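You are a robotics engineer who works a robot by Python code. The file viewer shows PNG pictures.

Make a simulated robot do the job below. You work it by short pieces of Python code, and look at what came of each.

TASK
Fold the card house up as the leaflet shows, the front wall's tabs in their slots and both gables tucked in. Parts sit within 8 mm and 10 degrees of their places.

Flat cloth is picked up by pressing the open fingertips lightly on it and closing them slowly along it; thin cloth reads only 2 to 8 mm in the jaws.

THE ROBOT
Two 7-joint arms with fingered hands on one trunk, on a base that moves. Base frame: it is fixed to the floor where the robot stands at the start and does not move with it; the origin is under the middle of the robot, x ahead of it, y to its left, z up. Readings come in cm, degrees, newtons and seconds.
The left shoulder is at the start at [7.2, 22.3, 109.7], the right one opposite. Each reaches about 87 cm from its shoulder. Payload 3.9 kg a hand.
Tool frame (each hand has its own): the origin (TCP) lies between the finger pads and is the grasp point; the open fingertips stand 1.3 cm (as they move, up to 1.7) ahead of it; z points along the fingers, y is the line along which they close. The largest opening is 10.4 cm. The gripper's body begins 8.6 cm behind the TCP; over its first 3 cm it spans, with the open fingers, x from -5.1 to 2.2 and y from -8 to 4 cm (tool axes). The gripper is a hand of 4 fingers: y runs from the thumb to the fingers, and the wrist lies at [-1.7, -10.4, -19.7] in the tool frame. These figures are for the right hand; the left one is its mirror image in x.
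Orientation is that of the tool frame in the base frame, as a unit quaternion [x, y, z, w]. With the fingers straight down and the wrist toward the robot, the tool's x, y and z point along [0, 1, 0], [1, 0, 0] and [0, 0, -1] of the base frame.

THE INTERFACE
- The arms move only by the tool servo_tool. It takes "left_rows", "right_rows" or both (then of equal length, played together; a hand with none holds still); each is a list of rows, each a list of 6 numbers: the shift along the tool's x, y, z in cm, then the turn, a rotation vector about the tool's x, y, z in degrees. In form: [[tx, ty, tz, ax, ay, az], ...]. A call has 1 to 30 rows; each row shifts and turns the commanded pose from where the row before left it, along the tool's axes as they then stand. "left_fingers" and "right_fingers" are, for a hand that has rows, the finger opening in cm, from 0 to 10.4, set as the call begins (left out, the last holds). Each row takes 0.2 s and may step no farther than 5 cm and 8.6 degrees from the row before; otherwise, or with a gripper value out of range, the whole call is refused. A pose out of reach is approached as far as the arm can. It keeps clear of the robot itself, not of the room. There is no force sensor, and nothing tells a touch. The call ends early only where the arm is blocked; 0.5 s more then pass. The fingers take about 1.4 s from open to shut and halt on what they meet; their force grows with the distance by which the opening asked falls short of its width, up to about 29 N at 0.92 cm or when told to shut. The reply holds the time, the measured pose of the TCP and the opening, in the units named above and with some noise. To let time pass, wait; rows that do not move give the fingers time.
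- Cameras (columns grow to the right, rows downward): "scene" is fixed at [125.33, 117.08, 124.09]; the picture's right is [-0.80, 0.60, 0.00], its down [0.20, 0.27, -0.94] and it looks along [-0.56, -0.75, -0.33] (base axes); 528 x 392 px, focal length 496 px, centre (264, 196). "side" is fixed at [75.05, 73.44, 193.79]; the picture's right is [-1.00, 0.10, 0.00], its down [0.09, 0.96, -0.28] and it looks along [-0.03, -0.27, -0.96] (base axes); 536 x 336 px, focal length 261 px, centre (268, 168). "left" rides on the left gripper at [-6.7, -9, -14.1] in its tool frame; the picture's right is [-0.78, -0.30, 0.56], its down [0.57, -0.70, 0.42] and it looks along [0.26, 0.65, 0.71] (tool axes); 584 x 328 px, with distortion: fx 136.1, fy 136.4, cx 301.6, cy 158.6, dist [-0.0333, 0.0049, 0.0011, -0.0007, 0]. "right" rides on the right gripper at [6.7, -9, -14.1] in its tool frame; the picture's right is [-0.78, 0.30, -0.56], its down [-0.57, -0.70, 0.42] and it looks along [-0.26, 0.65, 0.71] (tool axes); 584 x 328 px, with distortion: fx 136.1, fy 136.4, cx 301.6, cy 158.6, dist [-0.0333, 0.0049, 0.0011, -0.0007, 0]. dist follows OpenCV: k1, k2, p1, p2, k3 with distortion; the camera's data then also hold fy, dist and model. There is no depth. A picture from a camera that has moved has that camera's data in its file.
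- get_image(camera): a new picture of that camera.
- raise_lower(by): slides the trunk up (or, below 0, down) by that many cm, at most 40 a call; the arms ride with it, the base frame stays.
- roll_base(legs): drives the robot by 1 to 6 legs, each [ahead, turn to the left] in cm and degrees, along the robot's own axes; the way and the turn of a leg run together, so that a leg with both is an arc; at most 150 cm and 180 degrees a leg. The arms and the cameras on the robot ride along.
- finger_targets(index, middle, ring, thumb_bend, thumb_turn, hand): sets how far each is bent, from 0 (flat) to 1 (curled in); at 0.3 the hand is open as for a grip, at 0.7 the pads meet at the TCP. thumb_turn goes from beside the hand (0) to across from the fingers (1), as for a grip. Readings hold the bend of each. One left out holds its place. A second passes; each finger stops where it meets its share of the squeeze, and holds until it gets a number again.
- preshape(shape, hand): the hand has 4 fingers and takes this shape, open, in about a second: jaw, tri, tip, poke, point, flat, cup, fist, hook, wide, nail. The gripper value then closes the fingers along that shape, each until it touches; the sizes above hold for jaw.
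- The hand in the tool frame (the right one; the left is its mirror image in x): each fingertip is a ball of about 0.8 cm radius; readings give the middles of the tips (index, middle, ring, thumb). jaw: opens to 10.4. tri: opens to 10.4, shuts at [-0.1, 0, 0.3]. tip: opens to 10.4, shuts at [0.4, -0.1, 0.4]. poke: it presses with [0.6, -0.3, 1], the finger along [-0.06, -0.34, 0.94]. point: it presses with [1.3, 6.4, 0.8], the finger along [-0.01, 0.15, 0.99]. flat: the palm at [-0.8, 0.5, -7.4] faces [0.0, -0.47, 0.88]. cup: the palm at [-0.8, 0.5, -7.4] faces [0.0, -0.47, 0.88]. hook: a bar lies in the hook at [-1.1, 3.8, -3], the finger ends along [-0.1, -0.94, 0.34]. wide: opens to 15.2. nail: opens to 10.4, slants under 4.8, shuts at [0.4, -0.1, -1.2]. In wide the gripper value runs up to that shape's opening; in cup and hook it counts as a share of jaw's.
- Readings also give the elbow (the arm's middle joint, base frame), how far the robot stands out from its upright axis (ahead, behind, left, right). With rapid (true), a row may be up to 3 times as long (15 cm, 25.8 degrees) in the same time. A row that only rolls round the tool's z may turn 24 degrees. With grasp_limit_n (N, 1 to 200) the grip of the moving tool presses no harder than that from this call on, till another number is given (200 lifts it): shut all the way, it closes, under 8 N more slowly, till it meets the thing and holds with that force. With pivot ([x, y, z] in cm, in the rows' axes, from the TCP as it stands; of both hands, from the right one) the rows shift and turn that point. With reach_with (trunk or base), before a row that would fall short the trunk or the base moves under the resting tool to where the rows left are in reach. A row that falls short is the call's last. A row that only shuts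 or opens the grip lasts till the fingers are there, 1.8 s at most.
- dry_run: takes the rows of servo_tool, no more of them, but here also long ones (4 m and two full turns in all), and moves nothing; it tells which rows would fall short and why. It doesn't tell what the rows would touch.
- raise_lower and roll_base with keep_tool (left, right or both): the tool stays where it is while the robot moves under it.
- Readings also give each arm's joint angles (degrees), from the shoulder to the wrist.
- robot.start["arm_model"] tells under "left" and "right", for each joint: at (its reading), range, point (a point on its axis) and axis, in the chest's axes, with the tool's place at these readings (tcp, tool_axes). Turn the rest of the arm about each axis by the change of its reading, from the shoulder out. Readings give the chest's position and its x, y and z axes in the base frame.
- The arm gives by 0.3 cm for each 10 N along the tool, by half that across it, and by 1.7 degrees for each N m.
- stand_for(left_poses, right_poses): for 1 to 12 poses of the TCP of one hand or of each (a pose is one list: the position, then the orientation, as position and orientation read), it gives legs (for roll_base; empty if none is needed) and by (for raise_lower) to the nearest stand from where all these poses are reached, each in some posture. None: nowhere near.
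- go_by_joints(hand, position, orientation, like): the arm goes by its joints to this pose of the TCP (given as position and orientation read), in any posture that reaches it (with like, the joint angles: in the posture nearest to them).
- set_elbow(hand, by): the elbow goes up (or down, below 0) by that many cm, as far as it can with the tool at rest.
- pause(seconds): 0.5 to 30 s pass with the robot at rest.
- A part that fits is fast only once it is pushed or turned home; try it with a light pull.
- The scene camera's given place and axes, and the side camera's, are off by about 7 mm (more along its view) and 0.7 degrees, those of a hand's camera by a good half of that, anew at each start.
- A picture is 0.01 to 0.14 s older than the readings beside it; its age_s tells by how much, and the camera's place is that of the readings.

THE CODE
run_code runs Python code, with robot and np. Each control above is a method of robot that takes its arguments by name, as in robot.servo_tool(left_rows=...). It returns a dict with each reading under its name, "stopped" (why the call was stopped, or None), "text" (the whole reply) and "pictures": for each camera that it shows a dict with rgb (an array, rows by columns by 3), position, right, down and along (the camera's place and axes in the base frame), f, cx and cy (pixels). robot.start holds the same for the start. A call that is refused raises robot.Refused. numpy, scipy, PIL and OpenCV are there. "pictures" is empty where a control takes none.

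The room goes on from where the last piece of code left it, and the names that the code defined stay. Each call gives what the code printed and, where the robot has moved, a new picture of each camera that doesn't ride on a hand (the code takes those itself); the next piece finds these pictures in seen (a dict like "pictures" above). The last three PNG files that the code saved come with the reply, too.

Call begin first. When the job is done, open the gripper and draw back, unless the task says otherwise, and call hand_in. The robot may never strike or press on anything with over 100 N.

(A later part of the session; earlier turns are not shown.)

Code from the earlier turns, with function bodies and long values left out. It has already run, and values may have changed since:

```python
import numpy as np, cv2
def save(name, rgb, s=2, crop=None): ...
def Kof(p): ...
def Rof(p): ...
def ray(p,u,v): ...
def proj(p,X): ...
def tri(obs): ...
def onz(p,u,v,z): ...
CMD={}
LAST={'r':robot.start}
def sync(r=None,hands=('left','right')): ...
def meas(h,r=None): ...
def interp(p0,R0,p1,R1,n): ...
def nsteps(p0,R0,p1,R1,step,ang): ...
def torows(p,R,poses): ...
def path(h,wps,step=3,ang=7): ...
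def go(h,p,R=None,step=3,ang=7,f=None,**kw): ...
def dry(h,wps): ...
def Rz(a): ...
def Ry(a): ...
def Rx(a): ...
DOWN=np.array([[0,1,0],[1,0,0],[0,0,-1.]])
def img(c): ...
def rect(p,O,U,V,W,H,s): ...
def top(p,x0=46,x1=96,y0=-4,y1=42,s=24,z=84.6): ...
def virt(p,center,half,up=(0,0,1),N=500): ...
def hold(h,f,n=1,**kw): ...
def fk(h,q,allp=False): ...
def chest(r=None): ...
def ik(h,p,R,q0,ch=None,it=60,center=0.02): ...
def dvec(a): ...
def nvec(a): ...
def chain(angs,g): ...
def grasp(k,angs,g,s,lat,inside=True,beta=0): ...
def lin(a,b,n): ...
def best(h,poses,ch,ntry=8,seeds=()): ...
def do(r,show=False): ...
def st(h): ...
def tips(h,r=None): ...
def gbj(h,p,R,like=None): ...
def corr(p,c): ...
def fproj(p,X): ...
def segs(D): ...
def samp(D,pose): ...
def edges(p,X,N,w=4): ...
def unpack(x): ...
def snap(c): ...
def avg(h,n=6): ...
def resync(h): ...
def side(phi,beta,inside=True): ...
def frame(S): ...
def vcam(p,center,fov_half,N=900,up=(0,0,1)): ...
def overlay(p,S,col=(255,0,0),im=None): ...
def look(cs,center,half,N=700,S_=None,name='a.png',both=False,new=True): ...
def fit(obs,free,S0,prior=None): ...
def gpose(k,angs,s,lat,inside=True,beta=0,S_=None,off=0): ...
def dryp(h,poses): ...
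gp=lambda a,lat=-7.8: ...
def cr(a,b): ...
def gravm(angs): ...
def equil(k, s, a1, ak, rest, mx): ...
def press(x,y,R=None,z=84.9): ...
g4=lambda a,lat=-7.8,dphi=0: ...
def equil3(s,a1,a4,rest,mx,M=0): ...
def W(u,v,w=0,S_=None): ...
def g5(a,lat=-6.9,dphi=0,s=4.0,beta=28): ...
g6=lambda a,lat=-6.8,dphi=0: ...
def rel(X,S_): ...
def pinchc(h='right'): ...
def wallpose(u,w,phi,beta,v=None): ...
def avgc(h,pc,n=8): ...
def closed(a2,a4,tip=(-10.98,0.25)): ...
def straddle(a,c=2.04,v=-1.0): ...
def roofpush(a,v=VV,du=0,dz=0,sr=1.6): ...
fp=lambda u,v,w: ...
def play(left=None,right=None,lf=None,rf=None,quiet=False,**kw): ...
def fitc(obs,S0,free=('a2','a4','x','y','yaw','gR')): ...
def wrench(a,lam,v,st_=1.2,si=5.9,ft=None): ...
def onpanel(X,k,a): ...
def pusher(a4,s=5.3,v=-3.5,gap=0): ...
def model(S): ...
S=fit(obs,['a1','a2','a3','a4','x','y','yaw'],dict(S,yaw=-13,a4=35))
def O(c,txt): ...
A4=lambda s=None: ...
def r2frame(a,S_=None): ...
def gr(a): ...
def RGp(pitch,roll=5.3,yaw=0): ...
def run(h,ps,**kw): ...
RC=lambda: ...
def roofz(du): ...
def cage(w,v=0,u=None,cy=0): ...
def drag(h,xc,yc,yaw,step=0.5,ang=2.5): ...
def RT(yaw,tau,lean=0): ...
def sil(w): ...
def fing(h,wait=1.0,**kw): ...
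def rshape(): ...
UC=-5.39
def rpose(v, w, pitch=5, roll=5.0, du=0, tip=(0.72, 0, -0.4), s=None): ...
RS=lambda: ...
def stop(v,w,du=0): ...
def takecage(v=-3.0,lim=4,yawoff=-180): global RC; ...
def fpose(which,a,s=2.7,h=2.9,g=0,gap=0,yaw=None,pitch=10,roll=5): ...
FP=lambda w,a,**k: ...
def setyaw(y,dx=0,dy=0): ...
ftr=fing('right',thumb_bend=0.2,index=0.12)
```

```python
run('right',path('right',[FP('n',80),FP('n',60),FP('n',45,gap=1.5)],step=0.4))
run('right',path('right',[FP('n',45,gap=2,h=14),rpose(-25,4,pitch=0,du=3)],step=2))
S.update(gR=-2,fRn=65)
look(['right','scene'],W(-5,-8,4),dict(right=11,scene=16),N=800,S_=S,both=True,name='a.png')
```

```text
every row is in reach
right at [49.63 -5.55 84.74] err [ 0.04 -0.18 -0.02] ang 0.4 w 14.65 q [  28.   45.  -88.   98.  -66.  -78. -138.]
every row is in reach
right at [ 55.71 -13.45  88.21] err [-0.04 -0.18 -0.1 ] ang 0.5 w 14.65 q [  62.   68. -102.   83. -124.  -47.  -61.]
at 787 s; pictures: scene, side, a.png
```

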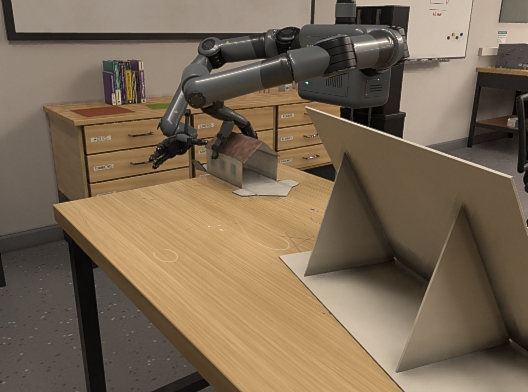

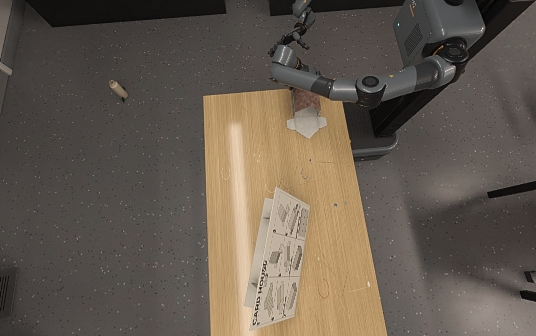

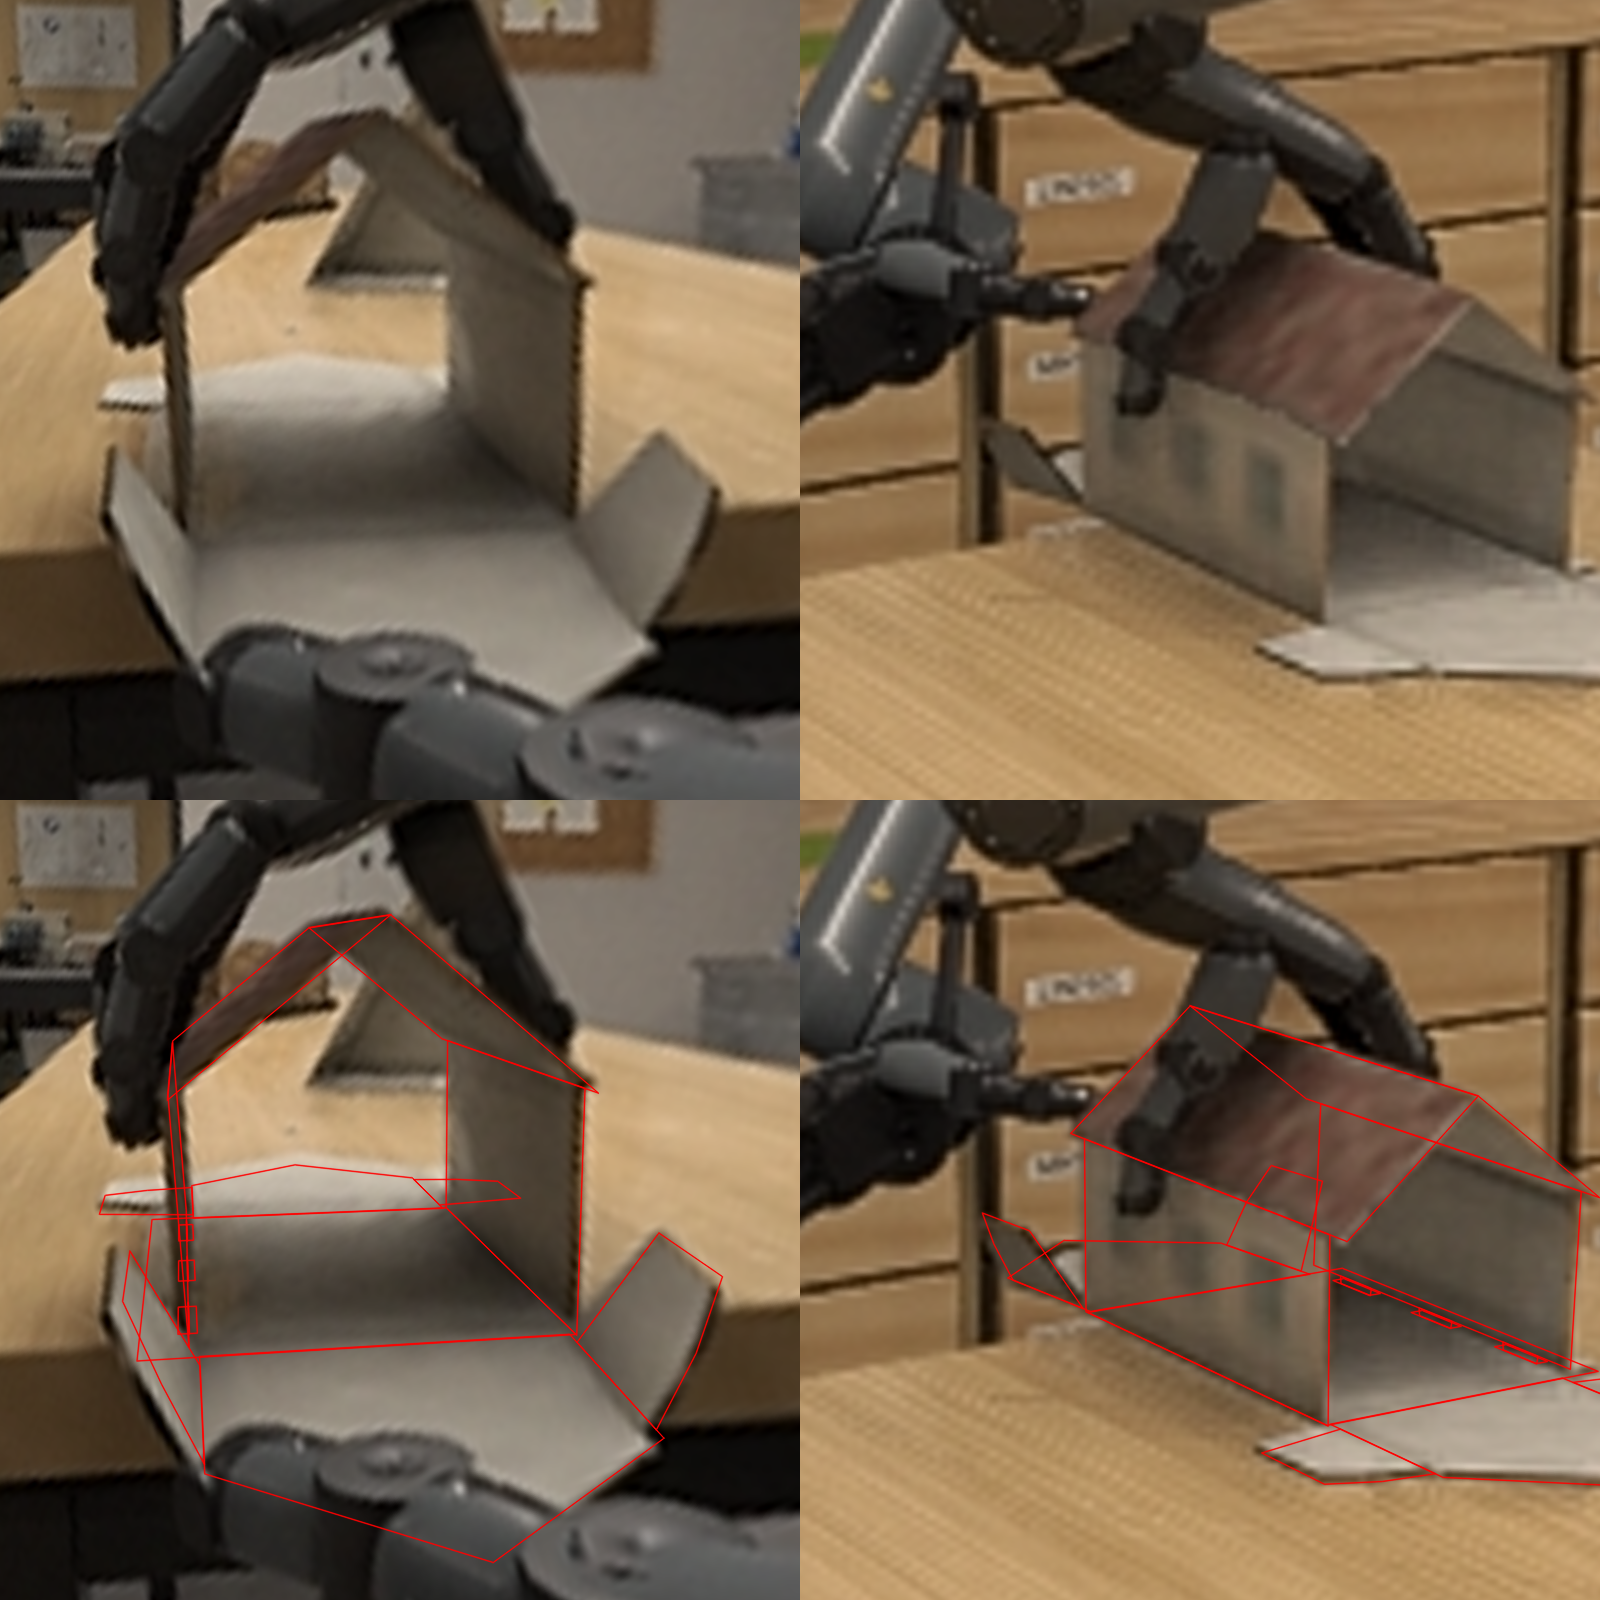

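```python
S['fRn']=60
run('right',path('right',[rpose(-30,8,pitch=0,du=3)],step=3))
p,R=CMD['left']; play(left=[(p+[0,0,0.15],R),(p+[0,0,0.3],R)],lf=10.0,grasp_limit_n=3)
r=do(robot.raise_lower(by=8,keep_tool='both')); resync('right'); print(CMD['left'][0],avg('left')[0])
drag('left',54,22,0,step=0.7)
drag('left',54,24,60,ang=3.5)
look(['right','scene'],W(-5,0,4),dict(right=22,scene=22),N=800,S_=S,both=True,name='a.png')
```

```text
every row is in reach
right at [ 55.57 -18.41  92.49] err [-0.15 -0.14  0.18] ang 0.3 w 14.65 q [  66.   77. -104.   87. -129.  -49.  -53.]
left at [52.22  8.42 91.1 ] err [-0.18  0.12 -0.03] ang 0.6 w 11.14 q [ 83.  35. -90.  56. -59. 106.  36.]
[52.4   8.3  91.13] [52.23  8.46 91.15]
every row is in reach
left at [53.4  19.2  91.25] err [-0.14  0.25  0.12] ang 0.7 w 11.18 q [ 75.  42. -93.  53. -64. 102.  22.]
every row is in reach
left at [56.19 22.19 91.22] err [-0.22  0.12  0.09] ang 0.6 w 11.1 q [ 65.  55. -83.  56. -48.  82.  63.]
at 805 s; pictures: scene, side, a.png
```

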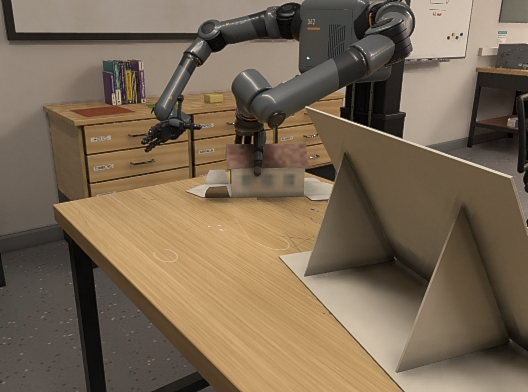

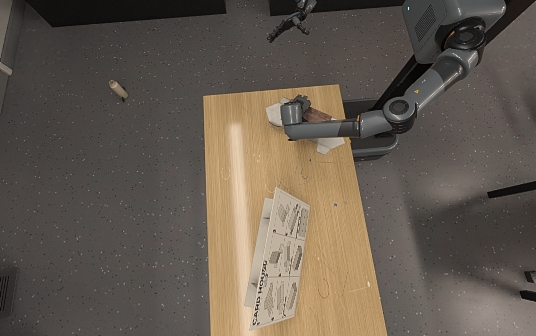

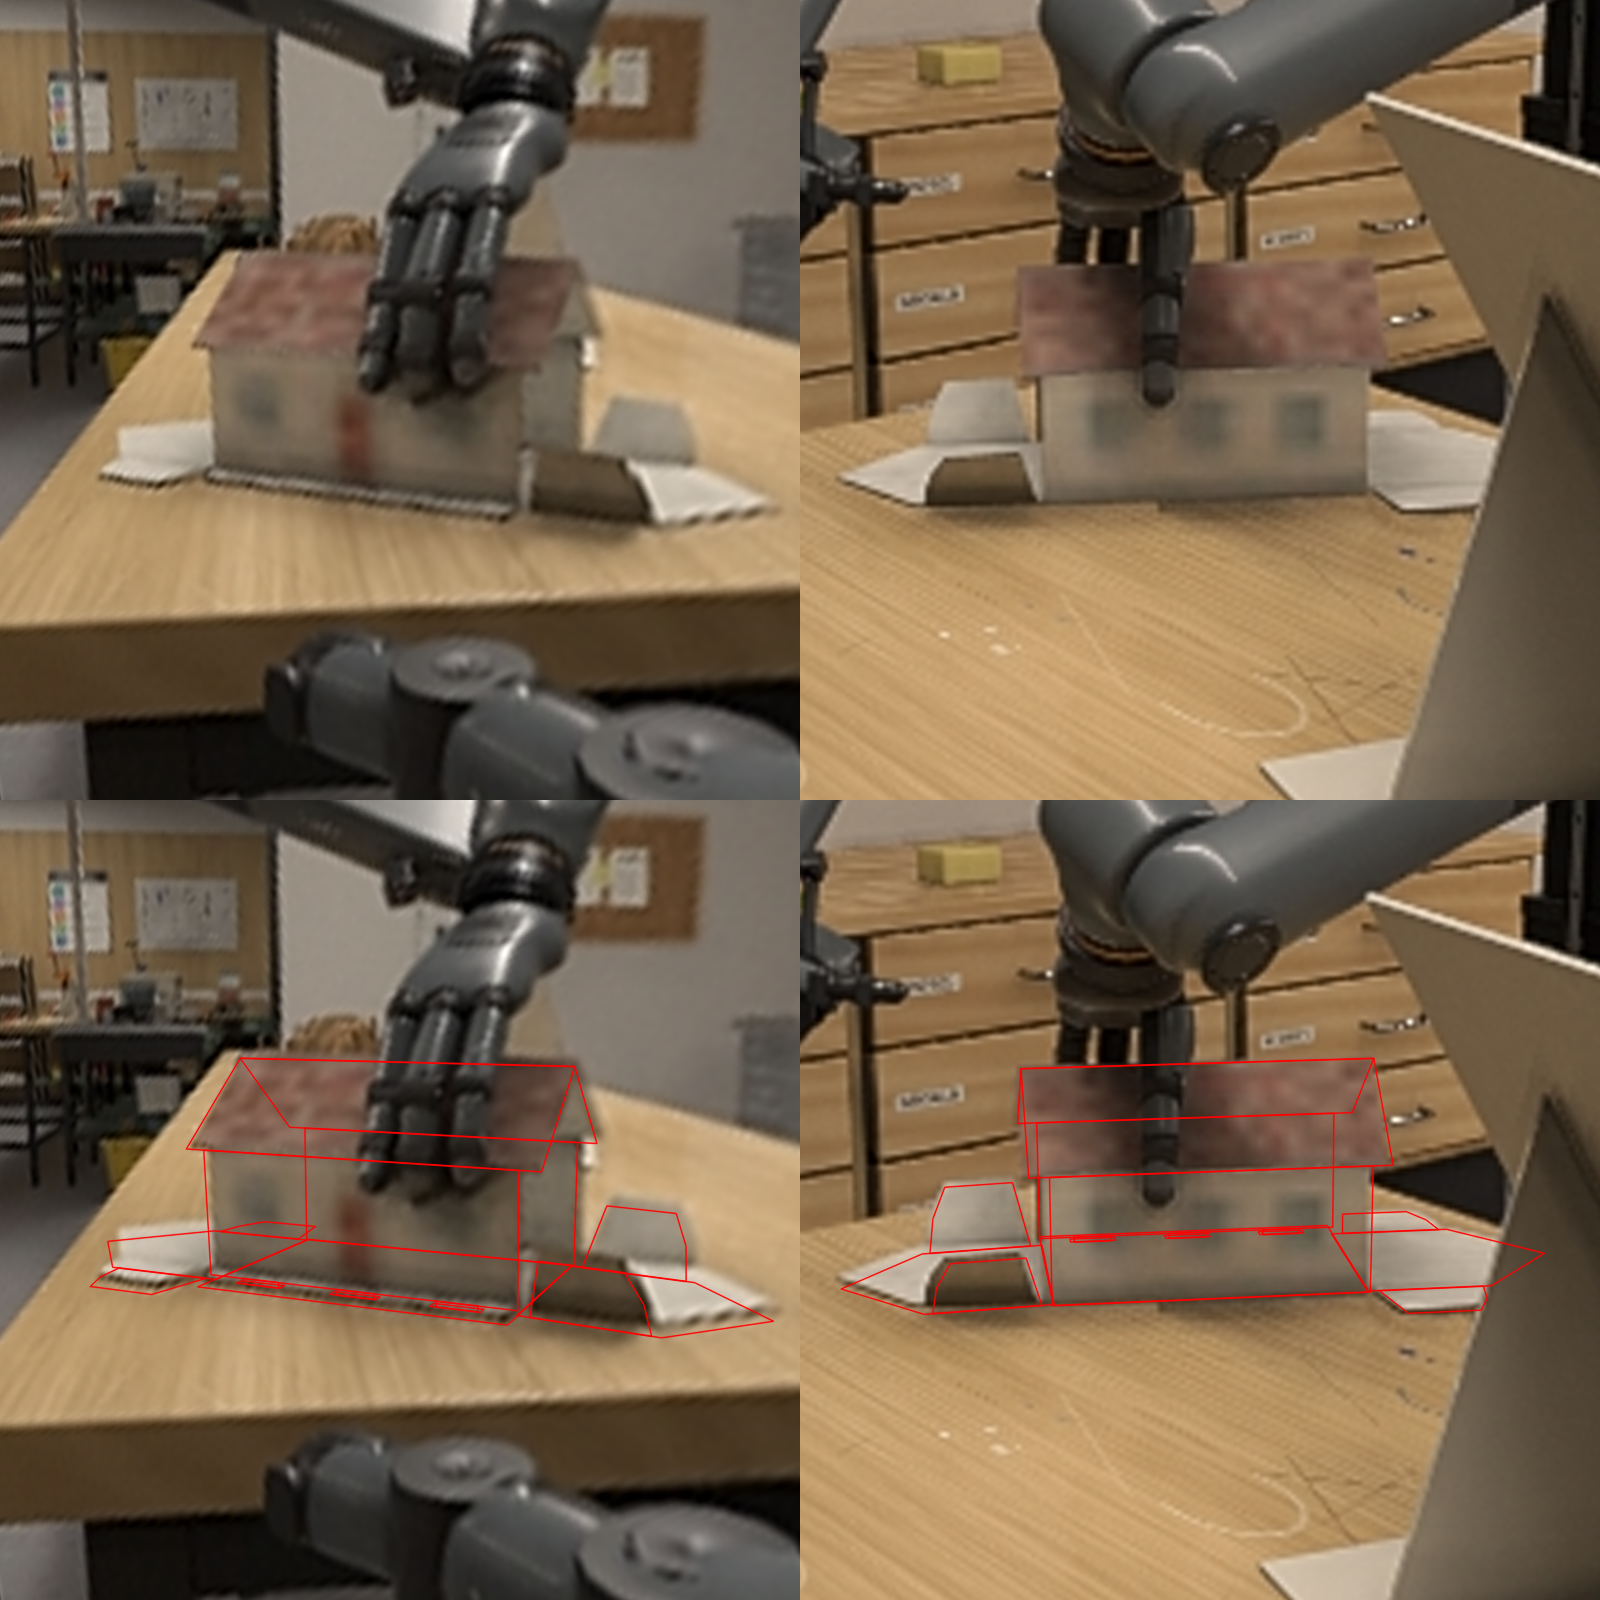

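```python
drag('left',54,24,125,ang=3.5)
def release(up=9.5):
    hold('left',14,n=2,grasp_limit_n=200); p,R=CMD['left']; run('left',path('left',[(p+[0,0,3],R),(p+[0,0,up],R)],step=2))
release(); resync('left')
c=W(-5.45,0,15.6)
run('left',path('left',[(c,Rz(y)@DOWN) for y in range(-75,-236,-20)],step=3,ang=8))
S['gR']=0
look(['right','scene'],W(-5,0,4),dict(right=22,scene=22),N=800,S_=S,both=True,name='a.png')
```

```text
every row is in reach
left at [56.5  25.49 91.34] err [-0.27  0.12  0.21] ang 0.5 w 11.36 q [ 57.  78. -83.  87. -49.  34. 117.]
every row is in reach
left at [ 56.36  25.69 100.45] err [-0.41  0.32 -0.18] ang 0.2 w 14.01 q [ 66.  86. -82.  92. -52.  42. 126.]
every row is in reach
left at [ 54.18  23.79 100.88] err [ 0.18 -0.21  0.25] ang 0.3 w 14.02 q [  96.   53. -105.   75.  -81.  104.  -20.]
at 821 s; pictures: scene, side, a.png
```

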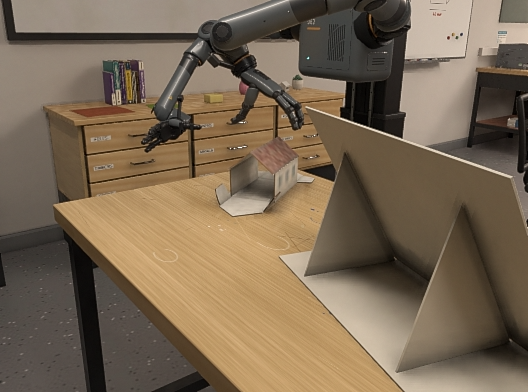

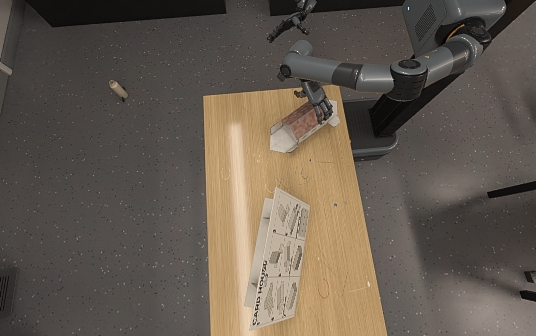

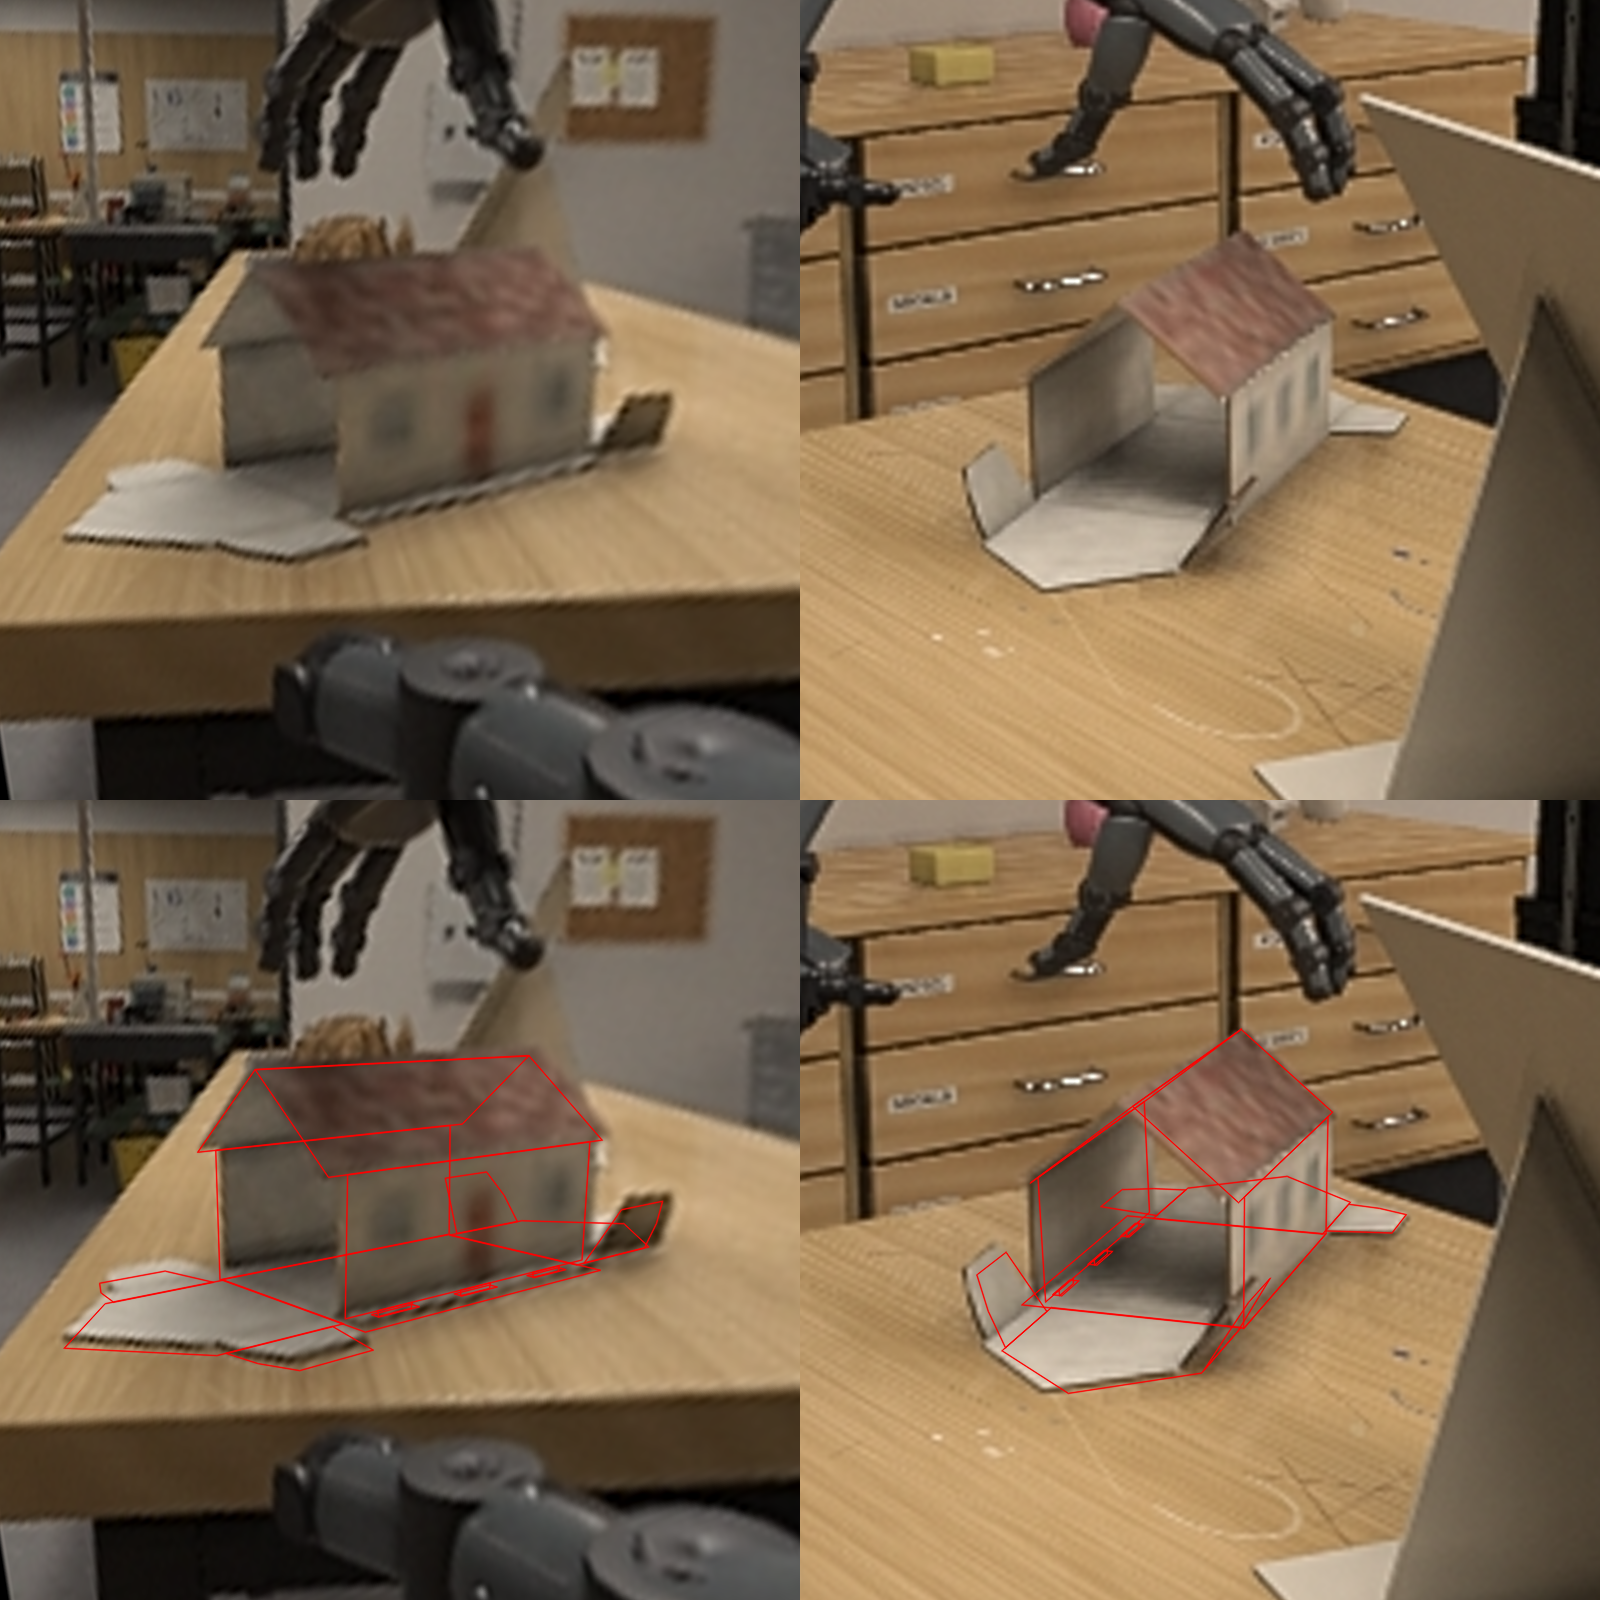

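```python
obs=O('scene','r11R 322 298;r11L 445 228;r10L 535 312;r10R 422 398;r21R 225 380;fw1R 235 498;gRap 245 590;gRn1 185 545;gRf1 378 572;fLfb 598 432;fLfc 610 412')+O('right','r11L 248 264;r11R 535 248;r21L 322 378;r10L 202 346')
S2=fit(obs,['x','y','yaw'],S); S.update(S2)
takecage(3.0,3,-360)
drag('left',53.5,22,180,ang=3.5)
drag('left',52.3,11.3,180,step=0.7)
S['gL']=-3
look(['right','scene'],W(-5,4,4),dict(right=15,scene=20),N=800,S_=S,both=True,name='a.png')
```

```text
{'x': 51.13, 'y': 28.34, 'yaw': 122.23} res [0.33 0.04 0.04 0.2  0.25 0.07 0.05 0.08 0.15 0.28 0.26 0.25 0.46 0.19
 0.35]
every row is in reach
left at [51.69 22.   91.2 ] err [ 0.19 -0.13  0.07] ang 0.2 w 13.85 q [  87.   47. -106.   76.  -85.   96.  -15.]
12.31
[[  0.6    1.63   6.2 ]
 [  0.85   4.08   6.12]
 [  0.74   6.53   6.37]
 [-12.65   2.88   6.63]]
every row is in reach
left at [53.51 18.83 91.38] err [ 0.01 -0.17  0.25] ang 0.5 w 11.13 q [ 78.  41. -99.  51. -60. 100.  20.]
every row is in reach
left at [52.34  8.19 91.34] err [ 0.04 -0.11  0.21] ang 0.5 w 11.13 q [ 79.  29. -96.  48. -58.  99.  30.]
at 833 s; pictures: scene, side, a.png
```

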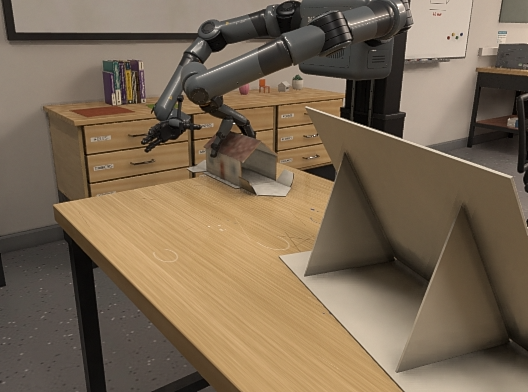

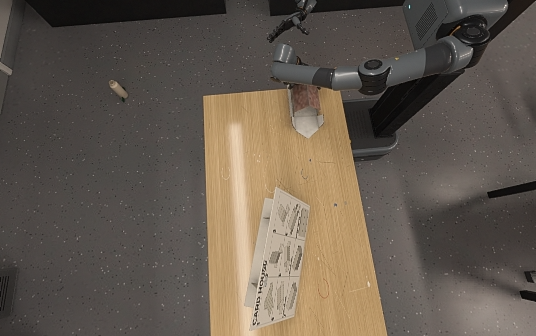

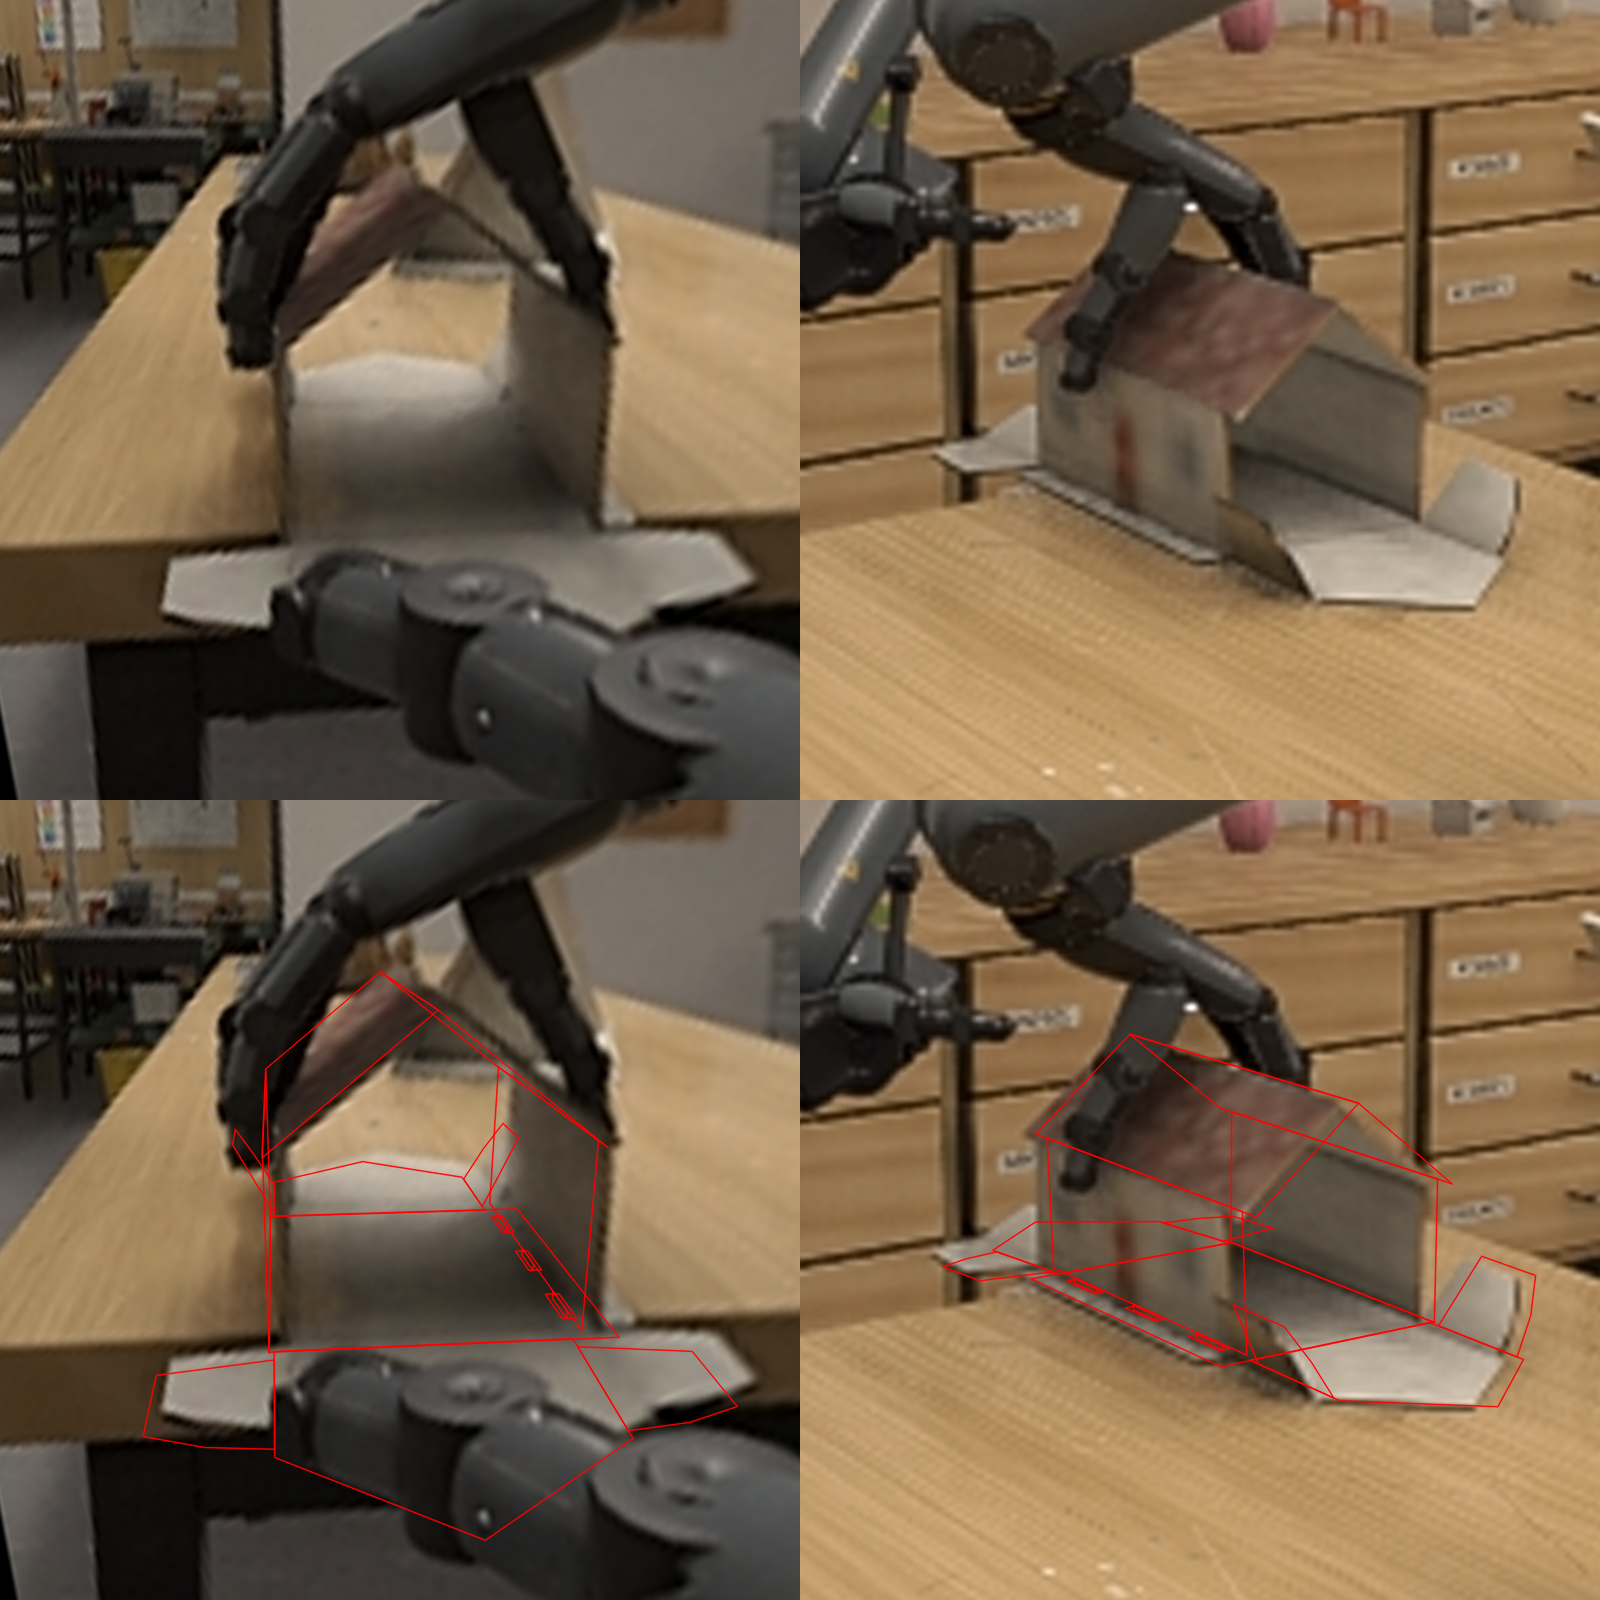

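```python
S['x']+=0.8
p,R=CMD['left']; play(left=[(p+[0,0,-0.2],R),(p+[0,0,-0.45],R)],lf=10.0,grasp_limit_n=4.5)
r=do(robot.raise_lower(by=-8,keep_tool='both')); resync('right')
def flipped(): return abs(S['yaw'])>90
def WK():
    if not flipped(): return dict(S)
    o=W(-10.77,0,0); return dict(S,x=o[0],y=o[1],yaw=S['yaw']-180)
def rpose(v,w,pitch=5,roll=5.0,du=0,tip=(0.72,0,-0.4),yaw=0):
    K=WK(); R=Rz(K['yaw']+yaw)@RGp(pitch,roll); return W(UC+du,v,w,K)-R@np.array(tip),R
def fpose(which,a,s=2.7,h=2.9,g=0,gap=0,yaw=None,pitch=10,roll=5):
    K=WK(); sg=1 if which=='f' else -1; u0=-0.17 if which=='f' else -10.6
    yaw=(33 if which=='f' else -50) if yaw is None else yaw
    ar=np.radians(a); gr_=np.radians(g); r_=0.92+gap
    X=s*np.cos(ar)+r_*np.sin(ar); Z=s*np.sin(ar)-r_*np.cos(ar)
    v=-8.45-(h*np.cos(gr_)-Z*np.sin(gr_)); w=h*np.sin(gr_)+Z*np.cos(gr_)
    R=Rz(K['yaw']+yaw)@RGp(pitch,roll)
    return W(u0+sg*X,v,w,K)-R@ftr[0 if which=='f' else 3],R
ftr=rshape(); print(ftr)
run('right',path('right',[rpose(-24,-2.7,du=2),rpose(-15,-3,du=2)],step=2.5))
look(['right','scene'],W(-5,6,4),dict(right=14,scene=18),N=800,S_=None,both=False,name='a.png')
```

```text
left at [52.55  8.06 91.3 ] err [ 0.25 -0.24  0.62] ang 0.6 w 11.02 q [ 79.  28. -97.  47. -58.  99.  30.]
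[[ 1.36  7.34 -0.58]
 [-1.1  10.38 -1.78]
 [-3.89  9.77 -2.33]
 [-0.01 -8.37 -1.4 ]]
every row is in reach
right at [54.87 -3.18 81.23] err [-0.1   0.06 -0.12] ang 0.4 w 14.4 q [  51.   47.  -96.   68. -120.  -49.  -69.]
at 845 s; pictures: scene, side, a.png
```

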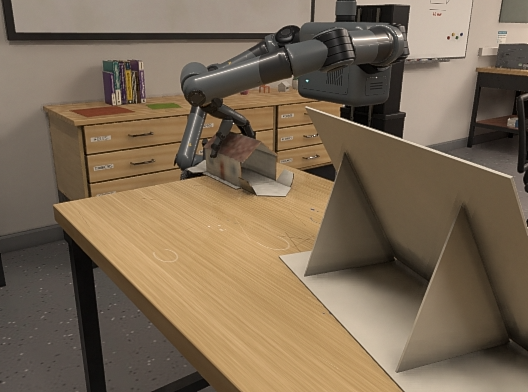

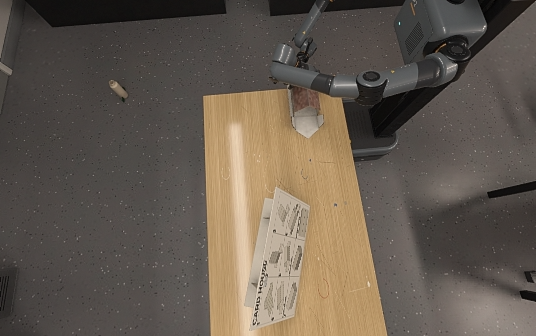

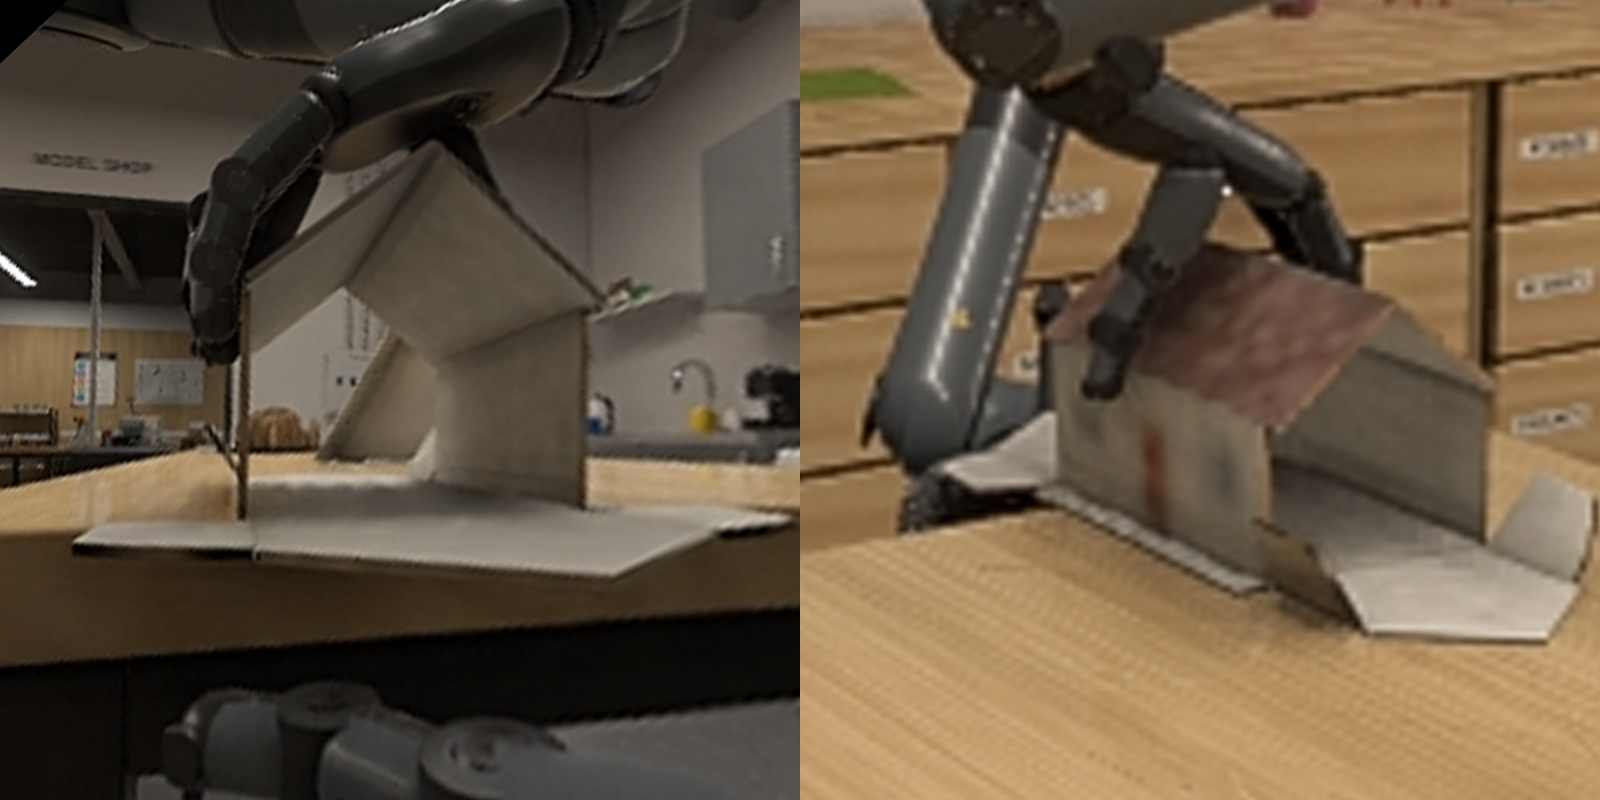

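```python
obs=O('right','r11L 438 140;r10L 247 280;r21L 606 302;bw0L 243 520;fw1L 583 510;gLap 615 577;gLf1 255 552;fLfc 74 545;fLfb 100 525;fLnc 790 518;r11R 345 287;r21R 440 360')+O('scene','r21L 240 340;r11R 590 302;r21R 485 428;r10R 696 388;bw0R 686 545;gRap 745 637;gRn1 565 632;gRf1 773 585;fLnc 137 468;fLnb 177 490;flnR 445 592')
S2=fit(obs,['x','y','yaw','a1','a2','a3','a4','gL'],S); S.update(S2)
p0=FP('f',0,gap=1.8,h=9); p1=FP('f',0,gap=1.6)
run('right',path('right',[p0,p1],step=2))
run('right',path('right',[FP('f',0,gap=0.2),FP('f',20,g=1),FP('f',40,g=2),FP('f',55,g=2)],step=0.3))
ftr[0]=np.array(LAST['r']['right_fingertips'])[0]
run('right',path('right',[FP('f',58,g=2),FP('f',70,g=1),FP('f',85,g=0),FP('f',100,g=0)],step=0.3))
print(rel(tips('right'),WK()))
S.update(gL=0,fLn=90)
look(['right','left'],W(-3,-11,2,WK()),dict(right=11,left=11),N=800,S_=S,both=True,name='a.png')
```

```text
{'x': 47.48, 'y': 11.13, 'yaw': 178.7, 'a1': 90.75, 'a2': 49.94, 'a3': 78.74, 'a4': 54.44, 'gL': 3.06} res [0.09 0.11 0.13 0.26 0.07 0.16 0.03 0.24 0.28 0.43 0.09 0.41 0.33 0.17
 0.3  0.26 0.13 0.21 0.15 0.34 0.11 0.11 0.27]
every row is in reach
right at [53.92 -3.74 81.91] err [0.07 0.13 0.05] ang 0.2 w 14.4 q [  61.   31. -106.   38. -146.  -77.  -36.]
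every row is in reach
right at [53.39 -3.95 86.08] err [-0.07 -0.15 -0.08] ang 0.2 w 14.81 q [  66.   40. -107.   53. -143.  -71.  -38.]
every row is in reach
right at [51.21 -3.73 87.04] err [ 0.11  0.08 -0.13] ang 0.5 w 14.89 q [  68.   45. -108.   62. -142.  -68.  -42.]
[[  0.35 -11.09   2.69]
 [  2.84 -10.46  -0.08]
 [  2.19 -11.15  -2.86]
 [-12.89 -20.56   2.51]]
at 854 s; pictures: scene, side, a.png
```

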